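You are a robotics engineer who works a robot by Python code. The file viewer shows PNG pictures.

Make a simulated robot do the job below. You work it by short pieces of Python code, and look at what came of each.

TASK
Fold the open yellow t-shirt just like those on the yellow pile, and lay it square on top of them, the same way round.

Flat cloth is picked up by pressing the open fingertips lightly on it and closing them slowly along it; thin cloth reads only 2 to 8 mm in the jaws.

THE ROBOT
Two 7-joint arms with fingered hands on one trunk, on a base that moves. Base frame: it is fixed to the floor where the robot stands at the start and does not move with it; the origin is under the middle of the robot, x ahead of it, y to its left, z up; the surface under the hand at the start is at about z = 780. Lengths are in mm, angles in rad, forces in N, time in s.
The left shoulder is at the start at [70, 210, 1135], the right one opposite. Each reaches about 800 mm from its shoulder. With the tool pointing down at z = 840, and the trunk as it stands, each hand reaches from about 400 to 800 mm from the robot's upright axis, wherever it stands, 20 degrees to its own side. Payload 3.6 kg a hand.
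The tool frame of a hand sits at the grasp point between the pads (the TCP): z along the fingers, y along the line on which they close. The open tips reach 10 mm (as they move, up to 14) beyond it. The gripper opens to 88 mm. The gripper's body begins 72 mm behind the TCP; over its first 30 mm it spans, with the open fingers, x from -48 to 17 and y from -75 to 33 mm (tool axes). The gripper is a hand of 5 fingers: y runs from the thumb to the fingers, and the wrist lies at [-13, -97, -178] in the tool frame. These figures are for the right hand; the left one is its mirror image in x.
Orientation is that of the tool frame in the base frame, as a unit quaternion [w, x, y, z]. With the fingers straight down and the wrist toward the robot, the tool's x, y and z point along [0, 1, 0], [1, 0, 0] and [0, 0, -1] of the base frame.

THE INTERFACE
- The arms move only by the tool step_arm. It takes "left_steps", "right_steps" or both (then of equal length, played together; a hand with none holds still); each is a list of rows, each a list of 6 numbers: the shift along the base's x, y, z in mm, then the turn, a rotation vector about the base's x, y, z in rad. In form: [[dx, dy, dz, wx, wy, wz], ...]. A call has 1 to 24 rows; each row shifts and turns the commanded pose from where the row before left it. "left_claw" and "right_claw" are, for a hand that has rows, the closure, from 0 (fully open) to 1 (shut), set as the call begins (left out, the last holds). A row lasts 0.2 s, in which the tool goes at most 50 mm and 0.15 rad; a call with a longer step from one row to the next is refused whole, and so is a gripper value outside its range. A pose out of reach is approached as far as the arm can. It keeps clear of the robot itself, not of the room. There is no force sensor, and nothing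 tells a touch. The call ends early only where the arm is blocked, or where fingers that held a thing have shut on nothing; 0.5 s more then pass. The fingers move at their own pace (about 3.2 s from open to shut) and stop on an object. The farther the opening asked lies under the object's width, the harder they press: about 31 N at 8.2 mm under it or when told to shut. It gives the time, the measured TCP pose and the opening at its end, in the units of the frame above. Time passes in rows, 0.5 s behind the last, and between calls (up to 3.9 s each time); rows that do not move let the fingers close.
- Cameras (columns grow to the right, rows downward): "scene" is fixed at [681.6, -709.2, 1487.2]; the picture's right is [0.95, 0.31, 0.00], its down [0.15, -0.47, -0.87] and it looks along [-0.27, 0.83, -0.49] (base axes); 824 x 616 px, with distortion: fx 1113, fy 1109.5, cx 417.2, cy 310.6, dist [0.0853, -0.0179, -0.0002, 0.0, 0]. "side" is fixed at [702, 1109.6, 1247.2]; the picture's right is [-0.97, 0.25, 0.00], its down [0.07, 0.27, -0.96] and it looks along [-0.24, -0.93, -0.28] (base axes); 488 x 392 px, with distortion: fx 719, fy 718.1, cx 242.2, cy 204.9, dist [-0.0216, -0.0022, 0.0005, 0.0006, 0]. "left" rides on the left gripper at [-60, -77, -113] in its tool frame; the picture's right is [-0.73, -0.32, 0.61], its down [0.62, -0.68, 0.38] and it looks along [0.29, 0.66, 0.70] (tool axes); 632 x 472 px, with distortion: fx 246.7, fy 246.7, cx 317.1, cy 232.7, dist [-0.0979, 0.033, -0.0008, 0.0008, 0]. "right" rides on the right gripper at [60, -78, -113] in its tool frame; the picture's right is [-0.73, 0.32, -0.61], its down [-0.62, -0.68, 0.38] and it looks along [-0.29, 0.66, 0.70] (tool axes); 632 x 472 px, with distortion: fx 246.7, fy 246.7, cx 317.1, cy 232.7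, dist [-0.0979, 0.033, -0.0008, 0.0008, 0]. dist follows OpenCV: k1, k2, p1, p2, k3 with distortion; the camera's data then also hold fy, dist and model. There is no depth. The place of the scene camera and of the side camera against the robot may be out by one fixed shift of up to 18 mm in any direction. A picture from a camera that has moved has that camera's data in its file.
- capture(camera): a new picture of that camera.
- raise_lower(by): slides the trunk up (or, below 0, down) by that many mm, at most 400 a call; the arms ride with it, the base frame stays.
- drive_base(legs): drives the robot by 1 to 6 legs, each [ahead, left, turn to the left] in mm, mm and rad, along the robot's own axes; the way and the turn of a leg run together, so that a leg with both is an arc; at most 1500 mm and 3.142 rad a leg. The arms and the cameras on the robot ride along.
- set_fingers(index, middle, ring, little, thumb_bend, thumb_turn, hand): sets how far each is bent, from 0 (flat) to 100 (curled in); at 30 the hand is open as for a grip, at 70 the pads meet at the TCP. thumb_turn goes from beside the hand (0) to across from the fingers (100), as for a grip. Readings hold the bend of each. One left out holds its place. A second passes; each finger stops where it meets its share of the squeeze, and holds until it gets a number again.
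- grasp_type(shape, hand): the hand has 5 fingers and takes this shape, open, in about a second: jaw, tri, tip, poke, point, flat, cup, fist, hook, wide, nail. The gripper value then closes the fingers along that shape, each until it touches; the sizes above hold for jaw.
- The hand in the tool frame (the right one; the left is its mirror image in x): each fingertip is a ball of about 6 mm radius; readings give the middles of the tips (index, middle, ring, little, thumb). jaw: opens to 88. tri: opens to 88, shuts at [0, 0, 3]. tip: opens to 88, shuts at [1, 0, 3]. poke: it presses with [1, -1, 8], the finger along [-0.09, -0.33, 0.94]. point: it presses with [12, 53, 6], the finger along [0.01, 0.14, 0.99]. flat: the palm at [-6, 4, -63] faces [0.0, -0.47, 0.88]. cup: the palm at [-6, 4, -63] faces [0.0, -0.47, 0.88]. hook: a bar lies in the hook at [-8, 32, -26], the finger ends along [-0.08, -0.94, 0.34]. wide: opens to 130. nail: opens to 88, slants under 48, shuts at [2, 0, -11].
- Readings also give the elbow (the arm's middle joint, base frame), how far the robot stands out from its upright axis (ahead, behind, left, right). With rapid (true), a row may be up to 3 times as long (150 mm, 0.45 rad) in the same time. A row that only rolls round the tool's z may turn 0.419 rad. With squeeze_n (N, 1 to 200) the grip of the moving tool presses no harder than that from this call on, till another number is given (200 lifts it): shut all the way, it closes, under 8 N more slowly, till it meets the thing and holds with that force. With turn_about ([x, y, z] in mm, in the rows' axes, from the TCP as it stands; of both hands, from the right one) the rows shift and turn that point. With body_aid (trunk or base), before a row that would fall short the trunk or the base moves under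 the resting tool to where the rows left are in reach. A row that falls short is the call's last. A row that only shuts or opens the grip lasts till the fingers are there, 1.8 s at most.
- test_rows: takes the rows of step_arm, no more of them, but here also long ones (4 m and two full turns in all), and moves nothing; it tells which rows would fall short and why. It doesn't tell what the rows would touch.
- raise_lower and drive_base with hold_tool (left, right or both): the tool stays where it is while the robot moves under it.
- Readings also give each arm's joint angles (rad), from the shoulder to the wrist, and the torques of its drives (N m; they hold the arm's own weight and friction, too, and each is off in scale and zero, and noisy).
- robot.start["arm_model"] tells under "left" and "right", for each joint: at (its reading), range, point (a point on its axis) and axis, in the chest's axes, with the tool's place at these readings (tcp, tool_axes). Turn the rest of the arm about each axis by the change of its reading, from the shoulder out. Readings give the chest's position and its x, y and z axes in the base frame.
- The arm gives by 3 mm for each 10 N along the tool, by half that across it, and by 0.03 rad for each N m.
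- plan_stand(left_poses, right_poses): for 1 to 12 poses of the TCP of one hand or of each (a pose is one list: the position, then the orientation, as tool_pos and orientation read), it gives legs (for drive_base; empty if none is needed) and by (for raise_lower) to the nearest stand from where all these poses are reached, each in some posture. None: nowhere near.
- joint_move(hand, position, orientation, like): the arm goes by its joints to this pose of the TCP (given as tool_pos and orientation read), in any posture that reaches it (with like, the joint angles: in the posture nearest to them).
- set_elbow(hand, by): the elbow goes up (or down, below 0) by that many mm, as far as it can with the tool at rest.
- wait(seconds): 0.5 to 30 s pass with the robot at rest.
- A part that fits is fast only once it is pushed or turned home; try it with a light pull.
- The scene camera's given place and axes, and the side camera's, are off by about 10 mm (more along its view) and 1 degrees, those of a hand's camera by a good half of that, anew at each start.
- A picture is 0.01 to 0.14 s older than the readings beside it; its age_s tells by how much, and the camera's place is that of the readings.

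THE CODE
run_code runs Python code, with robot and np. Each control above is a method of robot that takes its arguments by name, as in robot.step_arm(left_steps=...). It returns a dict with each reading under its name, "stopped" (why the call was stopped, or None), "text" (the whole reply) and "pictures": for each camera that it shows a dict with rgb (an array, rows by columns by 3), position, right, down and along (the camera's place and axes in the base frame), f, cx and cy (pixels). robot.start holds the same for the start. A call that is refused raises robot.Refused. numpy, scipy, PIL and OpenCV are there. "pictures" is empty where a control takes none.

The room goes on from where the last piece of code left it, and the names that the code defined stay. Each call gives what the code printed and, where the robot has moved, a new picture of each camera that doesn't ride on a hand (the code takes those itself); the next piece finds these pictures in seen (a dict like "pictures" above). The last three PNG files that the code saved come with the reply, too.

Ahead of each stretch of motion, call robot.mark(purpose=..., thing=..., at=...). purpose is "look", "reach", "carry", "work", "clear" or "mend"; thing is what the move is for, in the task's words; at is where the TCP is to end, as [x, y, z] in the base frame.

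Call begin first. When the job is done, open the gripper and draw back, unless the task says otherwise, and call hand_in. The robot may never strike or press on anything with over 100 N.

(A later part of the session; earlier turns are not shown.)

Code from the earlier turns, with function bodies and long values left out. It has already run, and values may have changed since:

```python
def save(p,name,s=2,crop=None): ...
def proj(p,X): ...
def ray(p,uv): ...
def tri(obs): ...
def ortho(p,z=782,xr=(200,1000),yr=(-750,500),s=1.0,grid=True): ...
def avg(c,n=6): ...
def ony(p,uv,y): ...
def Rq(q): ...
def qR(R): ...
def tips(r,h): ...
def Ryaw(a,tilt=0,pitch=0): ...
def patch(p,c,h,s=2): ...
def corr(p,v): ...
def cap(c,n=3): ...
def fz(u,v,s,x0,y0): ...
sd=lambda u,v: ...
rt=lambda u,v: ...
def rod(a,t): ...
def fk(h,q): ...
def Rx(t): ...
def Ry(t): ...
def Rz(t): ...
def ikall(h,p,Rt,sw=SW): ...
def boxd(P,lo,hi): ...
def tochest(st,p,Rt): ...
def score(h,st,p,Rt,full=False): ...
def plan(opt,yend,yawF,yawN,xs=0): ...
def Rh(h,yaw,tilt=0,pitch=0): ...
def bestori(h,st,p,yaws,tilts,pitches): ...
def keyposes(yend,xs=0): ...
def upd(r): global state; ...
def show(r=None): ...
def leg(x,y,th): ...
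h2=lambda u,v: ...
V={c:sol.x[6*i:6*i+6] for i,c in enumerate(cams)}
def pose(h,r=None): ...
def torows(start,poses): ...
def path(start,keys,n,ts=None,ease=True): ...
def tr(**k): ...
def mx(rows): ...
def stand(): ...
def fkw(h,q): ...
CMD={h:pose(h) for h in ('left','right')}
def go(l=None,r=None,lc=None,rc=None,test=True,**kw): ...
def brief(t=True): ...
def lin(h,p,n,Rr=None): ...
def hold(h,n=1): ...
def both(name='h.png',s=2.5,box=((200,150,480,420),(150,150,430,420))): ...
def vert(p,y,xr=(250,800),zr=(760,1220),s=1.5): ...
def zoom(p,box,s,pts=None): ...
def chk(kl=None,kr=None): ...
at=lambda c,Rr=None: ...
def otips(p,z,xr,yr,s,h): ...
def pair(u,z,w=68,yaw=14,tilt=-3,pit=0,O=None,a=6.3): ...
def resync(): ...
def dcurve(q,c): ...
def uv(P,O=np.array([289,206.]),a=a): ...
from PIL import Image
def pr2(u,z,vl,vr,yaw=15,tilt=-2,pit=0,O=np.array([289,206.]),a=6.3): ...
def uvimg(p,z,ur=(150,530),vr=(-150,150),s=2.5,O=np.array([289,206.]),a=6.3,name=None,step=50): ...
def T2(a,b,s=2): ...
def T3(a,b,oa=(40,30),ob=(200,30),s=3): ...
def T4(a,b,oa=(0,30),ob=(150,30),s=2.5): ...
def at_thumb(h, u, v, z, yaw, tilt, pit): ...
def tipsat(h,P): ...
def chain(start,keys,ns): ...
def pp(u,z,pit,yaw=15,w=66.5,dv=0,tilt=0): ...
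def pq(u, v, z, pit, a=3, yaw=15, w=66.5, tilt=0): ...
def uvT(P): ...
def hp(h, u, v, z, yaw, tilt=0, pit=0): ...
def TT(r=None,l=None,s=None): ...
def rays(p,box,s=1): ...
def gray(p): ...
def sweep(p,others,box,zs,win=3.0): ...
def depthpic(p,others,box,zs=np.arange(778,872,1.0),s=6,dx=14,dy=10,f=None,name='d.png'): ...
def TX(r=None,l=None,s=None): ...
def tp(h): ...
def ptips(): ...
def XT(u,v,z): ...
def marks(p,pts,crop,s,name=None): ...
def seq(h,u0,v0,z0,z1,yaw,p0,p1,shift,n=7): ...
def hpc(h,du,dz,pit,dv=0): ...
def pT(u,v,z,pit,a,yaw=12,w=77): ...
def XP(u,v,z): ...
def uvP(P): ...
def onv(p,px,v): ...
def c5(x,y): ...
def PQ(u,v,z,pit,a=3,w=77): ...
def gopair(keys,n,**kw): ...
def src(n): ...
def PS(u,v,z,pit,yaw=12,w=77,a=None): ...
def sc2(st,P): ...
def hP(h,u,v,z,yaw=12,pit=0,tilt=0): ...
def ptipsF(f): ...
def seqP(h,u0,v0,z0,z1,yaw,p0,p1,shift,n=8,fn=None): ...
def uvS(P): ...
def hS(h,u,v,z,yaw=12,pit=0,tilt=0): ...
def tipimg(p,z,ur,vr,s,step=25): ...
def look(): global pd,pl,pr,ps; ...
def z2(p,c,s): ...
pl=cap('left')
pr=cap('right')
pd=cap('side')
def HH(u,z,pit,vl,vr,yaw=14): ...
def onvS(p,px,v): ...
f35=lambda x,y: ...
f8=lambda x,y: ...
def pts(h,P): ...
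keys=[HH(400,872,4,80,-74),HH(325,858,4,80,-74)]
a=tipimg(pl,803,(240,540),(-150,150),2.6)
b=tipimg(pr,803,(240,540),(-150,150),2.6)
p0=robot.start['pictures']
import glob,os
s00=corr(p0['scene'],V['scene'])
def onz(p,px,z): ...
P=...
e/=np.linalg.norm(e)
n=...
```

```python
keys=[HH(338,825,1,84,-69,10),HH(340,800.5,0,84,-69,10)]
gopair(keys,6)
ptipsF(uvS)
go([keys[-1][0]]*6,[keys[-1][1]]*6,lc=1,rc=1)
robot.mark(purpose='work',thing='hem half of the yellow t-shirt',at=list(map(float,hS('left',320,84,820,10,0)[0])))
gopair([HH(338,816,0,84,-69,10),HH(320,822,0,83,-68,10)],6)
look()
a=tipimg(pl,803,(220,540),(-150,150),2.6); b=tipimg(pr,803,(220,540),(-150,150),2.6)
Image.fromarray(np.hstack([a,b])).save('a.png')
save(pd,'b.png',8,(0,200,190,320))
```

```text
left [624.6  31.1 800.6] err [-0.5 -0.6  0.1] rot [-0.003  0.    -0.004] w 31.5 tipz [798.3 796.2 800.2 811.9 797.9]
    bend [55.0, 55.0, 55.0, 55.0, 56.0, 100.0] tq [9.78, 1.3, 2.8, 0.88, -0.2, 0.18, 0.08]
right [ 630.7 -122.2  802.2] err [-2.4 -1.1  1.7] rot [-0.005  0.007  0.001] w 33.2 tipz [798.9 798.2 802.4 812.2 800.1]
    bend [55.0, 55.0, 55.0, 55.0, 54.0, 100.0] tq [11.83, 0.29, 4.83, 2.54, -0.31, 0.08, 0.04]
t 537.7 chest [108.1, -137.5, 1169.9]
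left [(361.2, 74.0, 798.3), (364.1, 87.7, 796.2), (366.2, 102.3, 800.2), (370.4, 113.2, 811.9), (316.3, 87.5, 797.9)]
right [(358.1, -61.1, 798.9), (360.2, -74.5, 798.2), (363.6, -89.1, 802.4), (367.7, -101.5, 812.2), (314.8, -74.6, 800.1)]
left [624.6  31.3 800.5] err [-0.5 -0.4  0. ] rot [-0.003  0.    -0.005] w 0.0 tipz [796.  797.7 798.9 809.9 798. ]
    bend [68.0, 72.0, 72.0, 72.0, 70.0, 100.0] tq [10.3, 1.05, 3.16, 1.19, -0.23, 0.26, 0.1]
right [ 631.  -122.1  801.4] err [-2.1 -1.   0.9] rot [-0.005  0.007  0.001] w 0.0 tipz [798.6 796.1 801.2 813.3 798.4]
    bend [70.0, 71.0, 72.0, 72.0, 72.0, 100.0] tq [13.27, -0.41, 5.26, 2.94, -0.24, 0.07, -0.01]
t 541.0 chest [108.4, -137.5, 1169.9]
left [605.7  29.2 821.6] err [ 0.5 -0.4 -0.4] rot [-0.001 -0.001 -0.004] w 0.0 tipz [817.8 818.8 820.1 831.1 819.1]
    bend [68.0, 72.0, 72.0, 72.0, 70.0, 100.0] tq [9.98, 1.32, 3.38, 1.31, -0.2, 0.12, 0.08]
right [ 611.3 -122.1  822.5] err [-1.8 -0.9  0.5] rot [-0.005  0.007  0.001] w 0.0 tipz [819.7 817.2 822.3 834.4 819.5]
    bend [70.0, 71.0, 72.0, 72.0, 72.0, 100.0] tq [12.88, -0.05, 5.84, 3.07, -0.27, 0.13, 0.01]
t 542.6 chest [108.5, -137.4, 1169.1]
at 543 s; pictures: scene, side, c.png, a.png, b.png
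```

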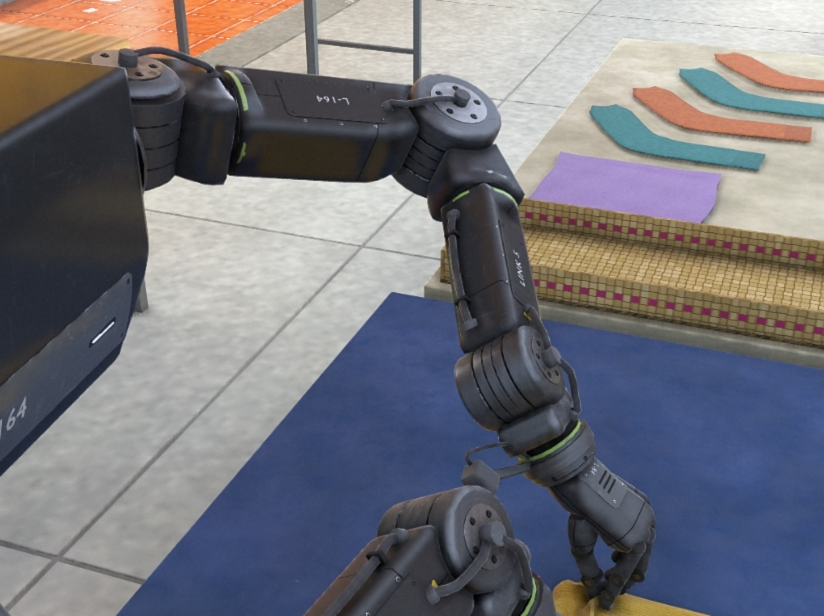

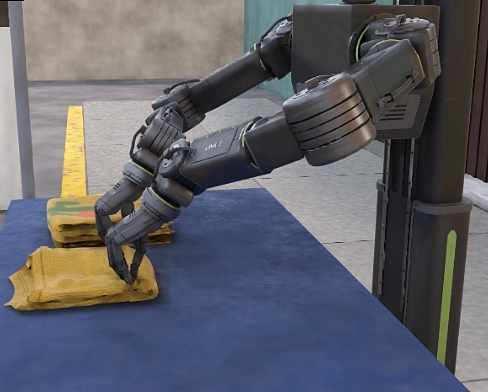

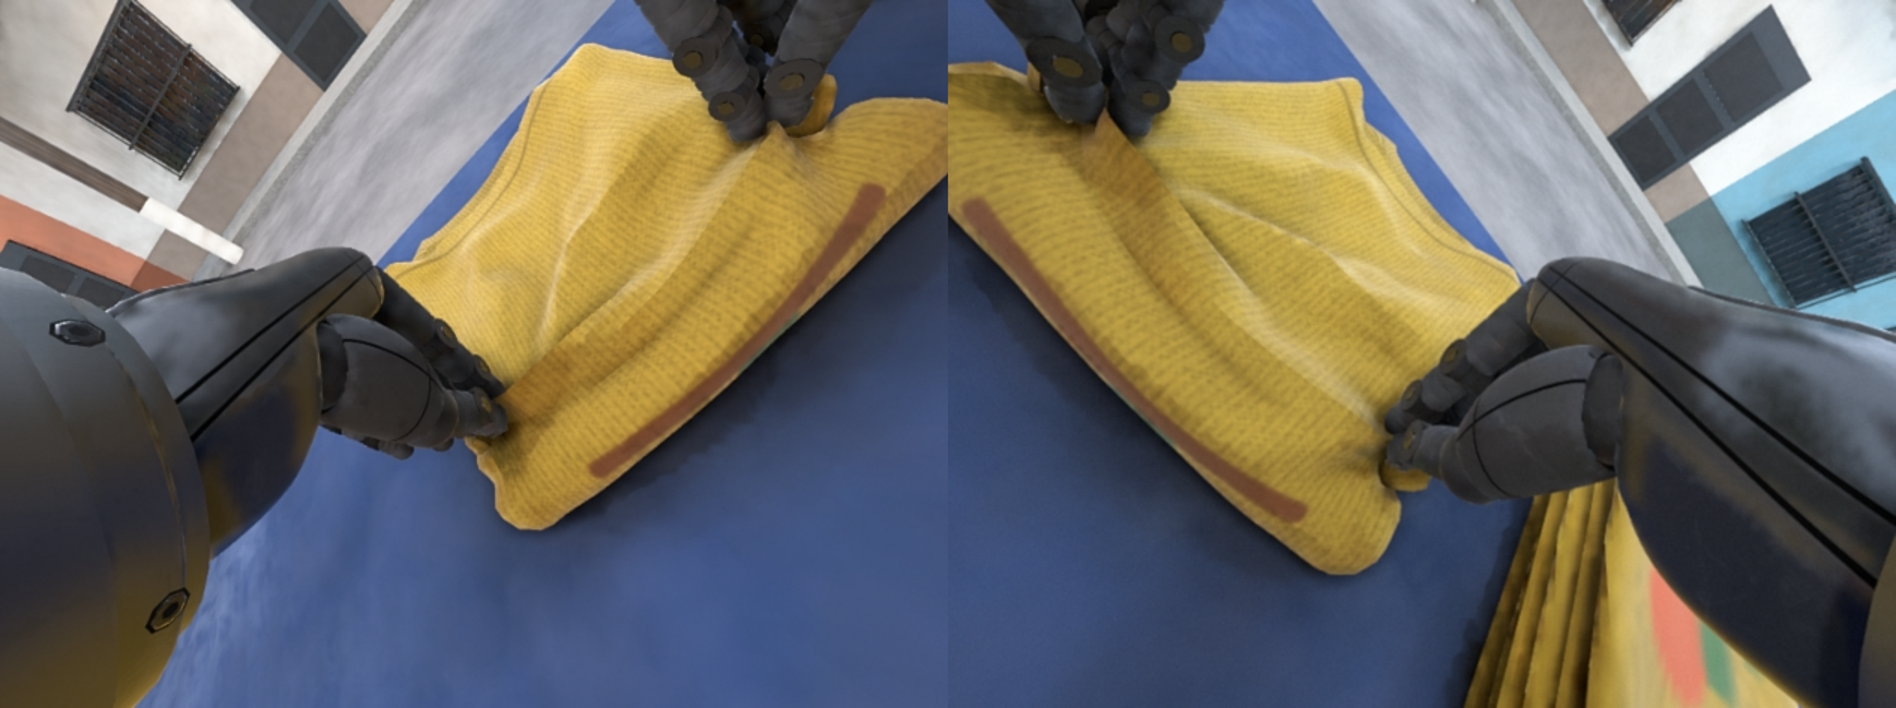

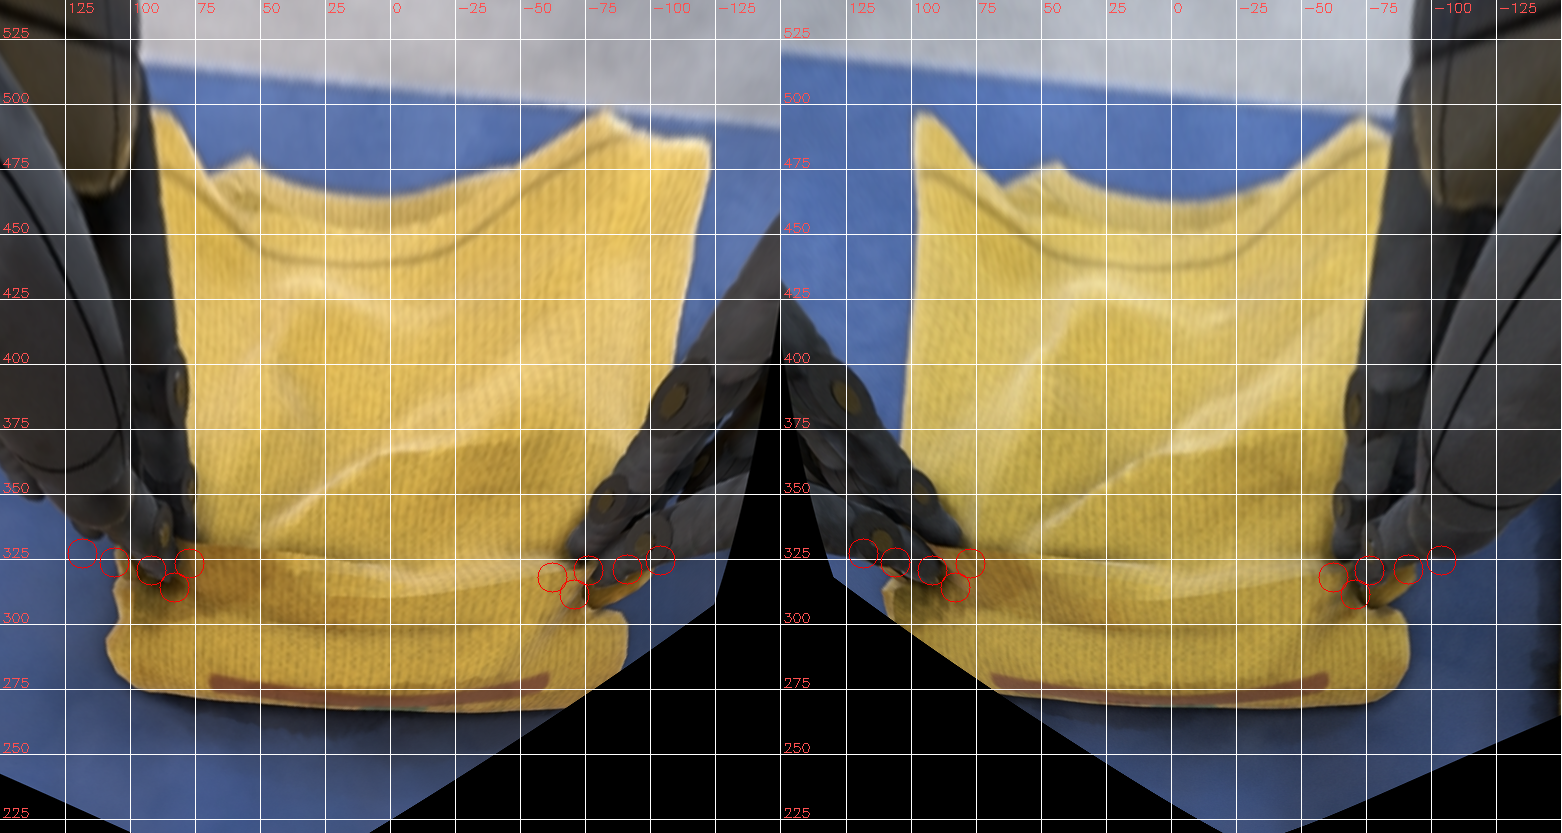

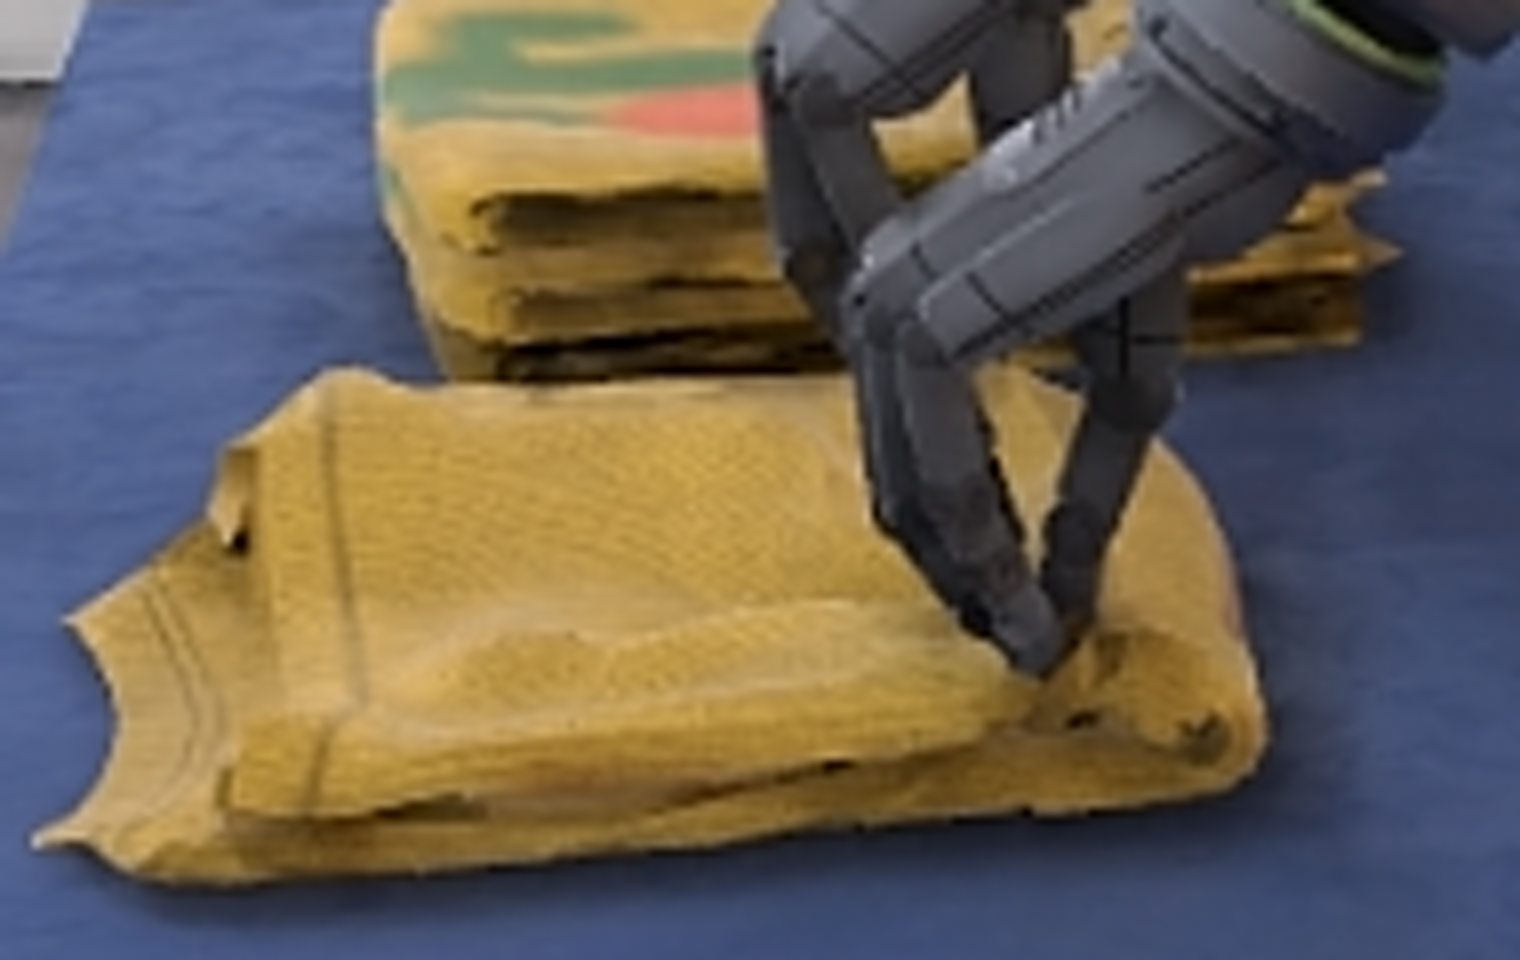

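```python
robot.mark(purpose='clear',thing='hem half of the yellow t-shirt',at=list(map(float,hS('left',320,80,860,10,0)[0])))
k1=HH(306,815,0,85,-70,10);k2=HH(310,852,0,84,-69,10)
L=path(CMD['left'],[k1[0]],5,ease=False)+path(k1[0],[k2[0]],3,ease=False)
R_=path(CMD['right'],[k1[1]],5,ease=False)+path(k1[1],[k2[1]],3,ease=False)
go(L,R_,lc=0.62,rc=0.62)
robot.mark(purpose='reach',thing='open end of the folded yellow t-shirt',at=list(map(float,hS('left',475,46,795,14,-6,-10)[0])))
kl=path(CMD['left'],[hS('left',390,70,872,13,-2,-5),hS('left',468,52,862,14,-6,-10)],10)
kr=path(CMD['right'],[hS('right',390,-60,872,13,-2,-5),hS('right',468,-46,862,14,-6,-10)],10)
print(chk(kl,kr))
go(kl,kr,lc=0.2,rc=0.2)
look()
a=tipimg(pl,797,(360,540),(-120,120),3.4); b=tipimg(pr,797,(360,540),(-120,120),3.4)
Image.fromarray(np.hstack([a,b])).save('a.png')
save(pd,'b.png',8,(0,200,190,320))
ptipsF(uvS)
```

```text
left [595.1  30.1 851.7] err [-0.1 -0.  -0.3] rot [-0.003  0.    -0.004] w 33.2 tipz [849.6 848.  851.7 861.6 849.4]
    bend [55.0, 55.0, 55.0, 55.0, 56.0, 100.0] tq [10.19, 1.15, 3.43, 1.12, -0.24, 0.27, 0.07]
right [ 600.4 -123.2  852.4] err [-2.8 -0.5  0.4] rot [-0.005  0.007  0.001] w 33.8 tipz [849.8 849.4 852.6 863.  850.4]
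    bend [55.0, 54.0, 55.0, 55.0, 55.0, 100.0] tq [13.67, -0.33, 6.2, 2.9, -0.28, 0.14, -0.02]
t 544.7 chest [108.4, -137.5, 1169.3]
every row is in reach
left [754.7   6.1 860.8] err [ 0.1 -0.3 -1.2] rot [-0.002  0.003  0.002] w 70.8 tipz [854.5 852.6 852.4 862.2 862.2]
    bend [38.0, 38.0, 38.0, 40.0, 38.0, 99.0] tq [13.42, 0.41, 3.04, 0.22, -0.1, 0.73, 0.09]
right [757.8 -92.4 862.3] err [-2.  -1.   0.3] rot [-0.005  0.006  0.   ] w 71.2 tipz [855.1 852.7 854.5 864.1 864. ]
    bend [38.0, 38.0, 38.0, 38.0, 37.0, 98.0] tq [17.17, -1.13, 5.47, 1.62, 0.0, 0.53, -0.13]
t 547.2 chest [109.7, -137.5, 1168.9]
left [(505.9, 35.8, 854.5), (508.9, 49.4, 852.6), (513.0, 62.9, 852.4), (517.4, 76.4, 862.2), (427.7, 61.6, 862.2)]
right [(503.6, -31.5, 855.1), (506.8, -44.6, 852.7), (511.0, -58.5, 854.5), (516.9, -73.1, 864.1), (424.9, -57.2, 864.0)]
at 547 s; pictures: scene, side, c.png, a.png, b.png
```

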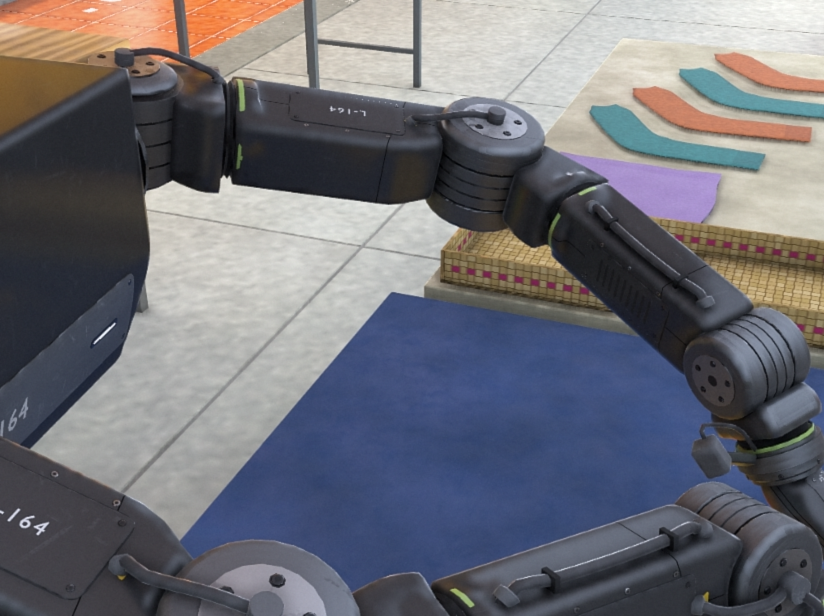

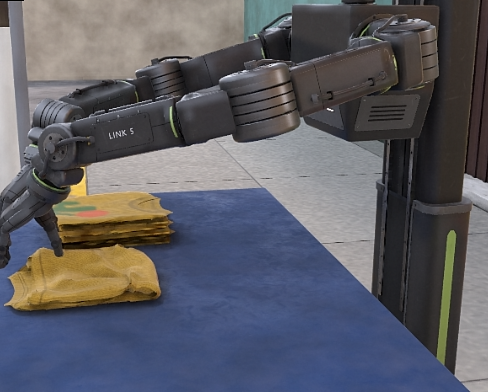

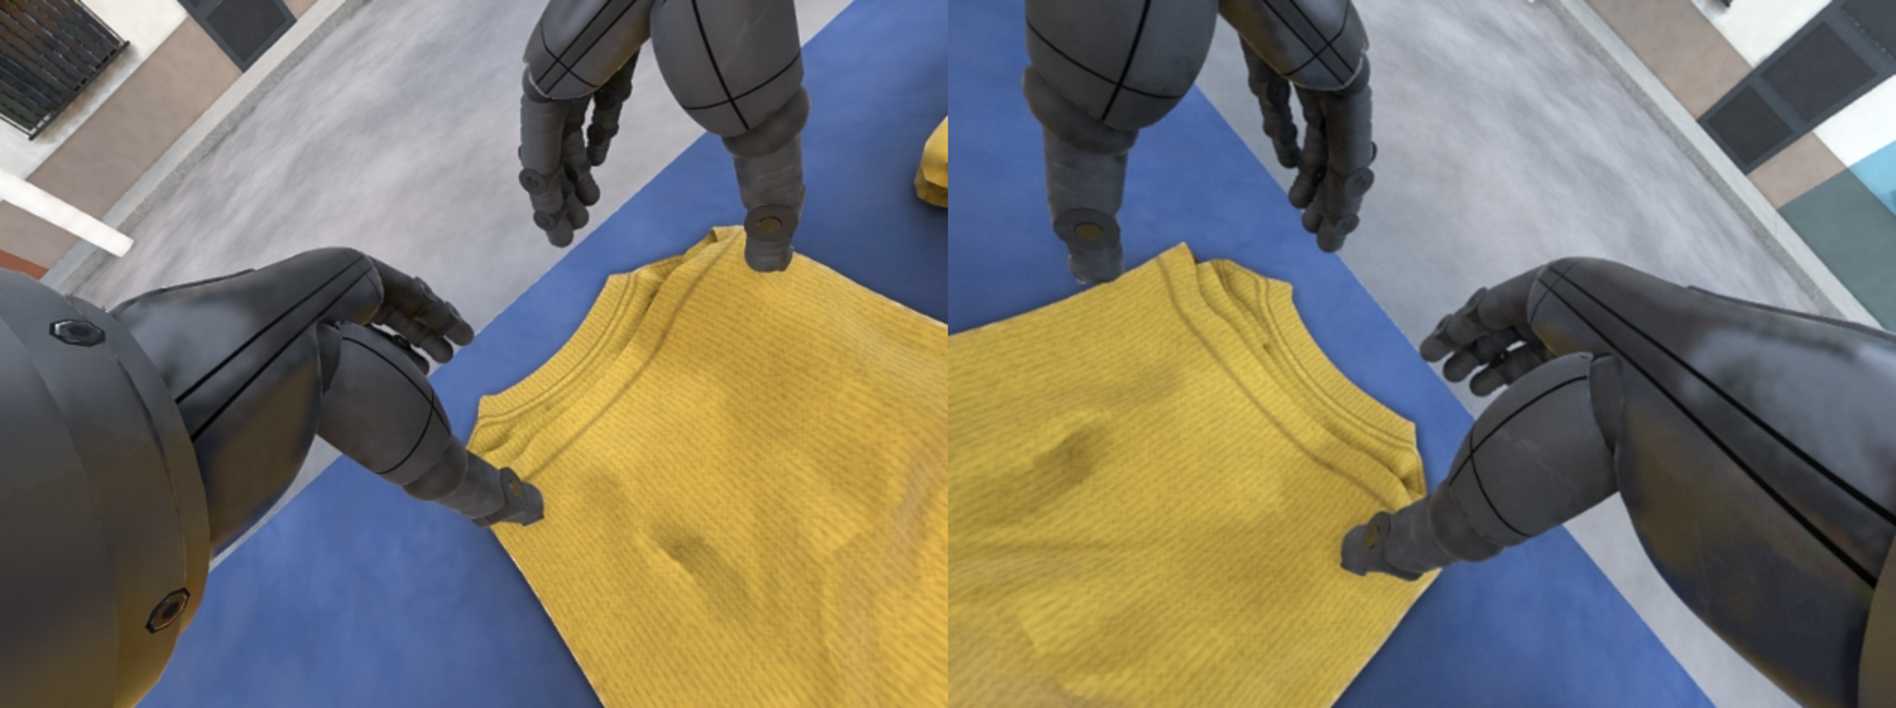

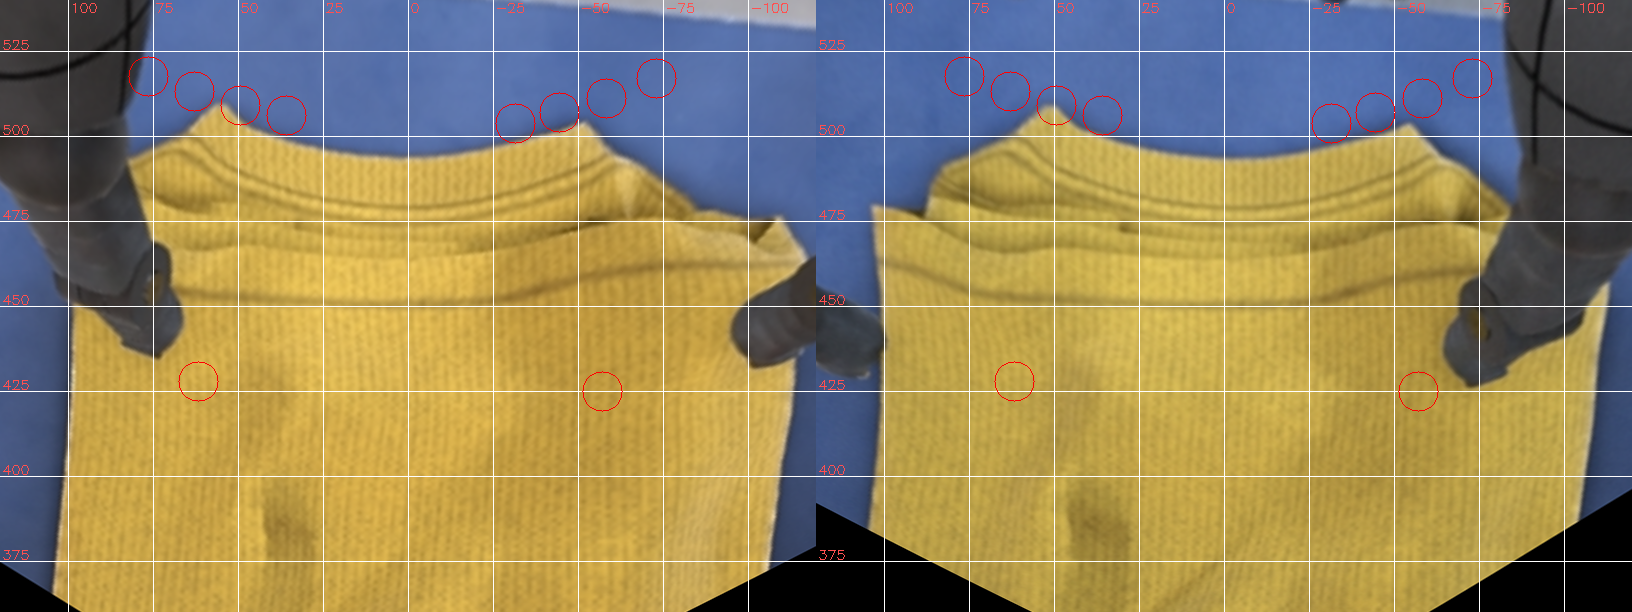

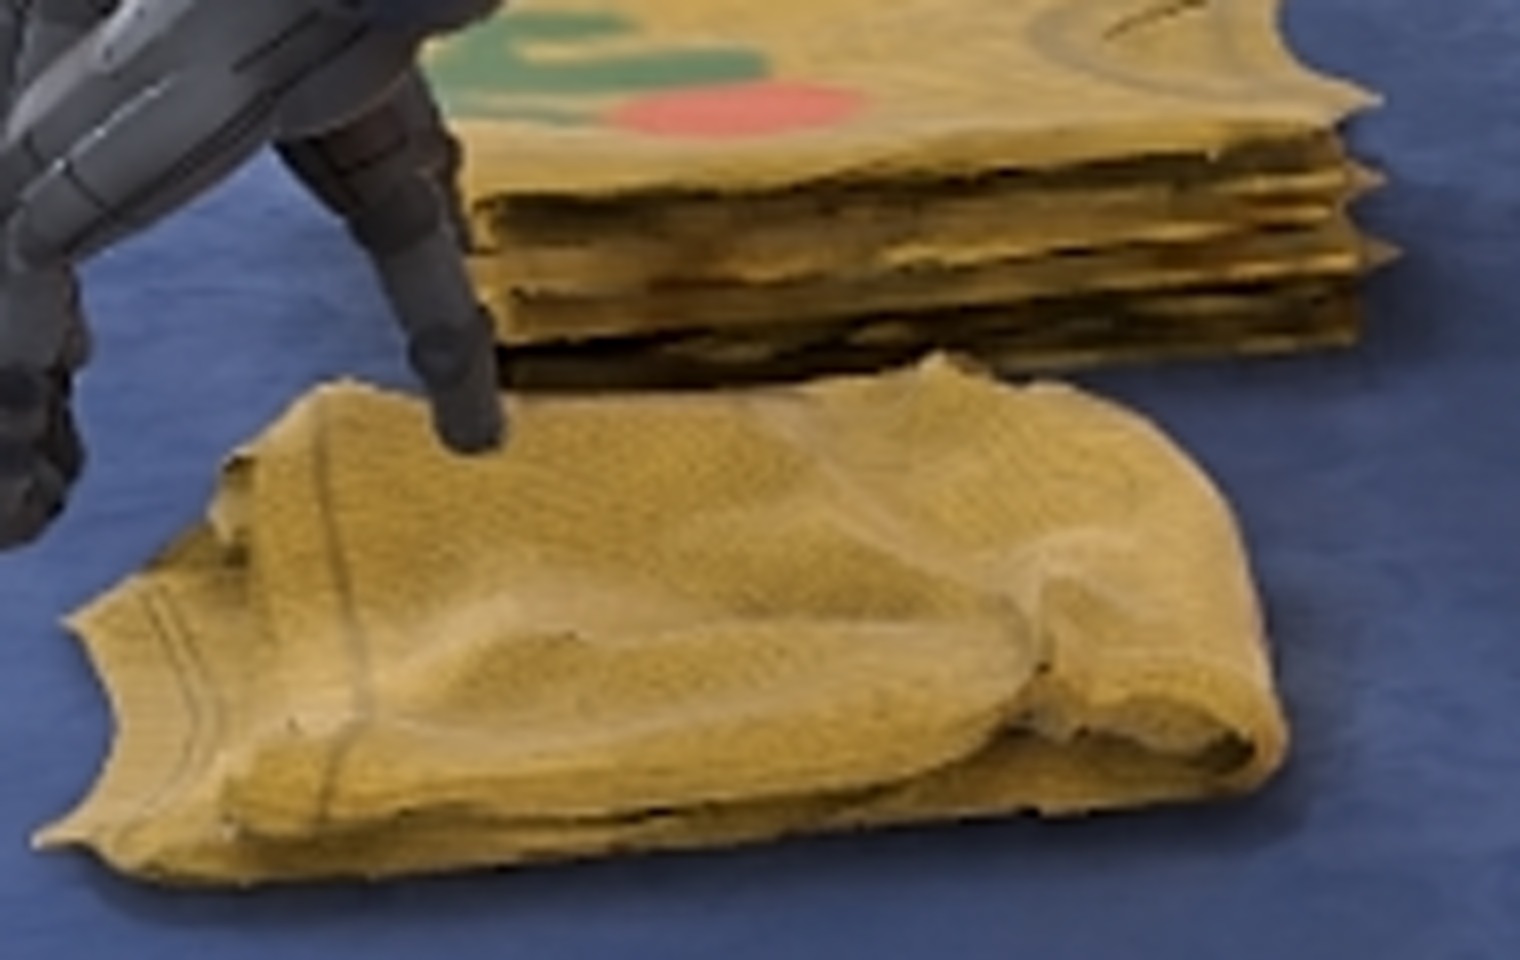

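```python
def closeRows(h,u0,v0,z0,s0=83,s1=26,n=10,yaw=14,tilt=-10,zend=None):
    ang=np.radians(-yaw if h=='left' else yaw); out=[]
    for k in range(1,n+1):
        s=s0+(s1-s0)*k/n; d=(s-s0)/2
        pit=-min(17,max(6,np.degrees(np.arcsin(8/s))))
        z=z0 if zend is None else z0+(zend-z0)*min(1,2*k/n)
        out.append(hS(h,u0+d*np.cos(ang),v0+d*np.sin(ang),z,yaw,pit,tilt))
    return out
kl=path(CMD['left'],[hS('left',473,47.5,825,14,-6,-10),hS('left',473,47.5,795.3,14,-6,-10)],7)
kr=path(CMD['right'],[hS('right',472,-40.5,825,14,-6,-10),hS('right',472,-40.5,795.0,14,-6,-10)],7)
CL=closeRows('left',473,47.5,795.3,zend=794.5);CR=closeRows('right',472,-40.5,795,zend=793.5)
print(chk(kl+CL,kr+CR))
```

```text
every row is in reach
at 547 s; pictures: scene, side
```

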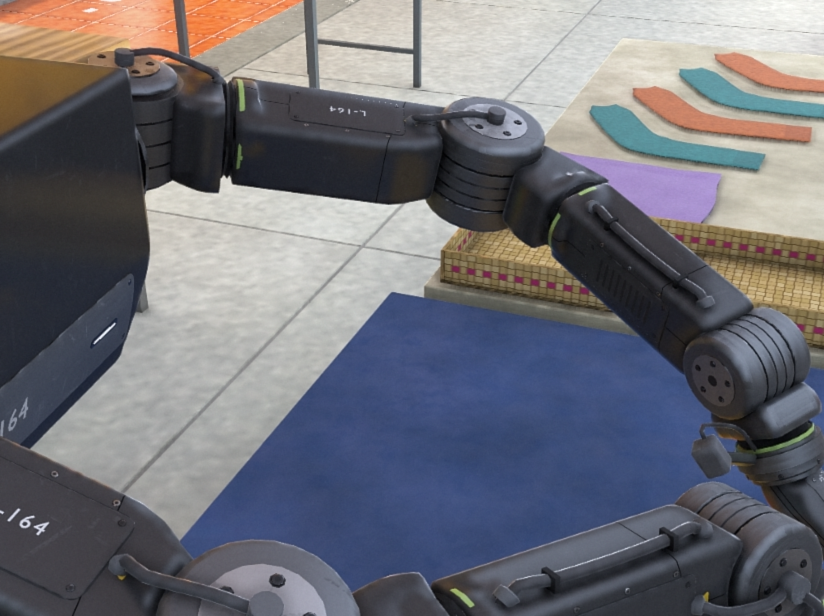

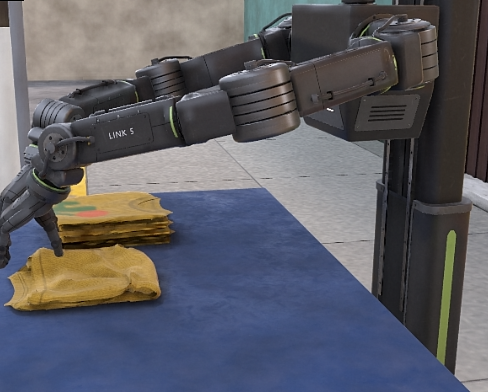

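```python
W=51.5
def CS(u,v,z,pit): return (hS('left',u,v+W,z,14,pit,-10),hS('right',u,v-W,z,14,pit,-10))
def CP(u,v,z,pit,a=3): return pq(u,v,z,pit,a,14,W,-10)
print(np.round(uvS(np.r_[CP(222,1,1000,0)[0][0][:2]*.5+CP(222,1,1000,0)[1][0][:2]*.5,0])))
liftk=[CS(441,3.5,840,-8),CS(430,3.5,915,4),CS(424,0,990,15),CS(422,-50,1052,22),CS(422,-165,1066,23),CP(224,20,1062,23),CP(222,1,1040,22)]
layk=[CP(196,1,1010,21),CP(148,1,978,20),CP(98,1,938,18),CP(62,1,893,16),CP(44,1,860,14),CP(0,1,862,10),CP(-10,1,930,8)]
st=(108,-137.5,2.95,35)
print([sc2(st,k) for k in liftk+layk])
print(chk([kl[-1],CL[-1]]+[k[0] for k in liftk+layk],[kr[-1],CR[-1]]+[k[1] for k in liftk+layk]))
t=robot.test_rows(left_steps=torows(CMD['left'],[kl[-1],CL[-1]]+[k[0] for k in liftk+layk]),right_steps=torows(CMD['right'],[kr[-1],CR[-1]]+[k[1] for k in liftk+layk]))['text'];print(t[:900])
```

```text
[ 418. -271.]
[(0.7, 0.5), (0.71, 0.62), (0.69, 0.6), (0.6, 0.61), (0.54, 0.6), (0.39, 0.65), (0.36, 0.68), (0.36, 0.58), (0.33, 0.42), (0.27, 0.29), (0.23, 0.25), (0.21, 0.26), (0.16, 0.14), (0.2, 0.01)]
every row is in reach
every row is in reach
left fingertips at the last pose, as now bent (base frame): [[526.0, -291.0, 933.0], [529.0, -278.0, 930.0], [531.0, -264.0, 931.0], [532.0, -250.0, 940.0], [446.0, -273.0, 921.0]]
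right fingertips at the last pose, as now bent (base frame): [[528.0, -366.0, 934.0], [532.0, -379.0, 930.0], [536.0, -393.0, 932.0], [540.0, -408.0, 942.0], [450.0, -393.0, 922.0]]
at 547 s; pictures: scene, side
```

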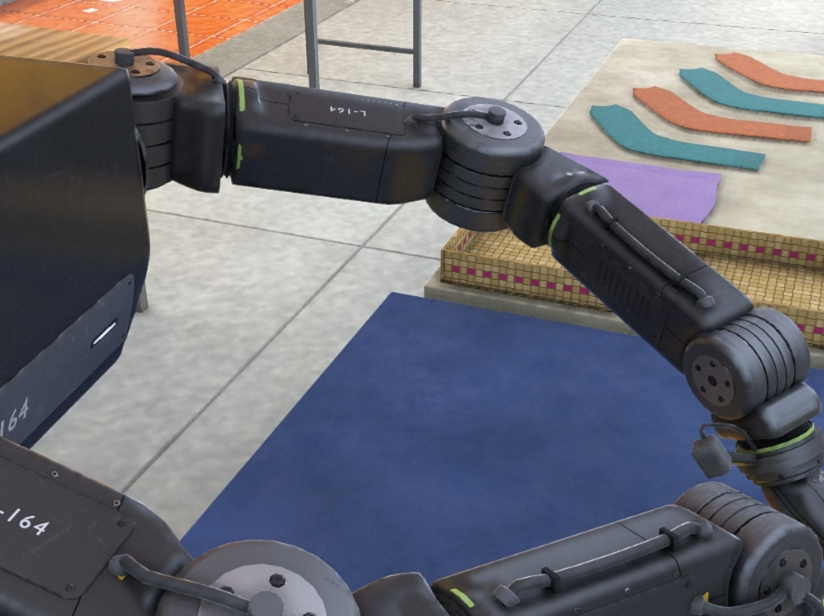

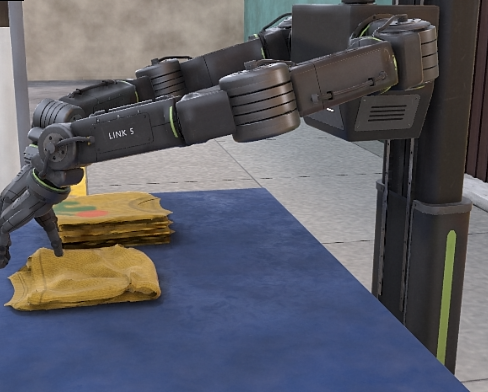

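```python
go(kl,kr)
ptipsF(uvS)
pl=cap('left');pr=cap('right')
Image.fromarray(np.hstack([np.uint8(pl['rgb']),np.uint8(pr['rgb'])])).resize((1896,708),Image.BICUBIC).save('c.png')
pd=cap('side');save(pd,'b.png',8,(0,200,190,320))
```

```text
left [760.3   2.5 796. ] err [0.4 0.3 0.7] rot [-0.004 -0.001  0.002] w 71.0 tipz [789.9 787.5 787.7 797.5 797.2]
    bend [38.0, 37.0, 38.0, 40.0, 38.0, 99.0] tq [11.97, 0.15, 2.03, 0.36, 0.05, 0.25, 0.13]
right [762.1 -86.1 796.5] err [-1.4 -0.4  1.5] rot [-0.005  0.004 -0.001] w 71.0 tipz [789.4 788.3 788.8 798.4 798. ]
    bend [38.0, 38.0, 38.0, 38.0, 37.0, 98.0] tq [15.11, -1.81, 3.44, 1.46, 0.01, 0.26, 0.0]
t 549.2 chest [108.7, -137.5, 1169.5]
left [(511.3, 31.9, 789.9), (516.5, 45.3, 787.5), (518.4, 59.0, 787.7), (522.8, 72.5, 797.5), (433.0, 57.7, 797.2)]
right [(508.2, -25.5, 789.4), (511.5, -38.3, 788.3), (515.7, -52.5, 788.8), (521.5, -67.1, 798.4), (429.5, -51.1, 798.0)]
at 549 s; pictures: scene, side, c.png, b.png
```

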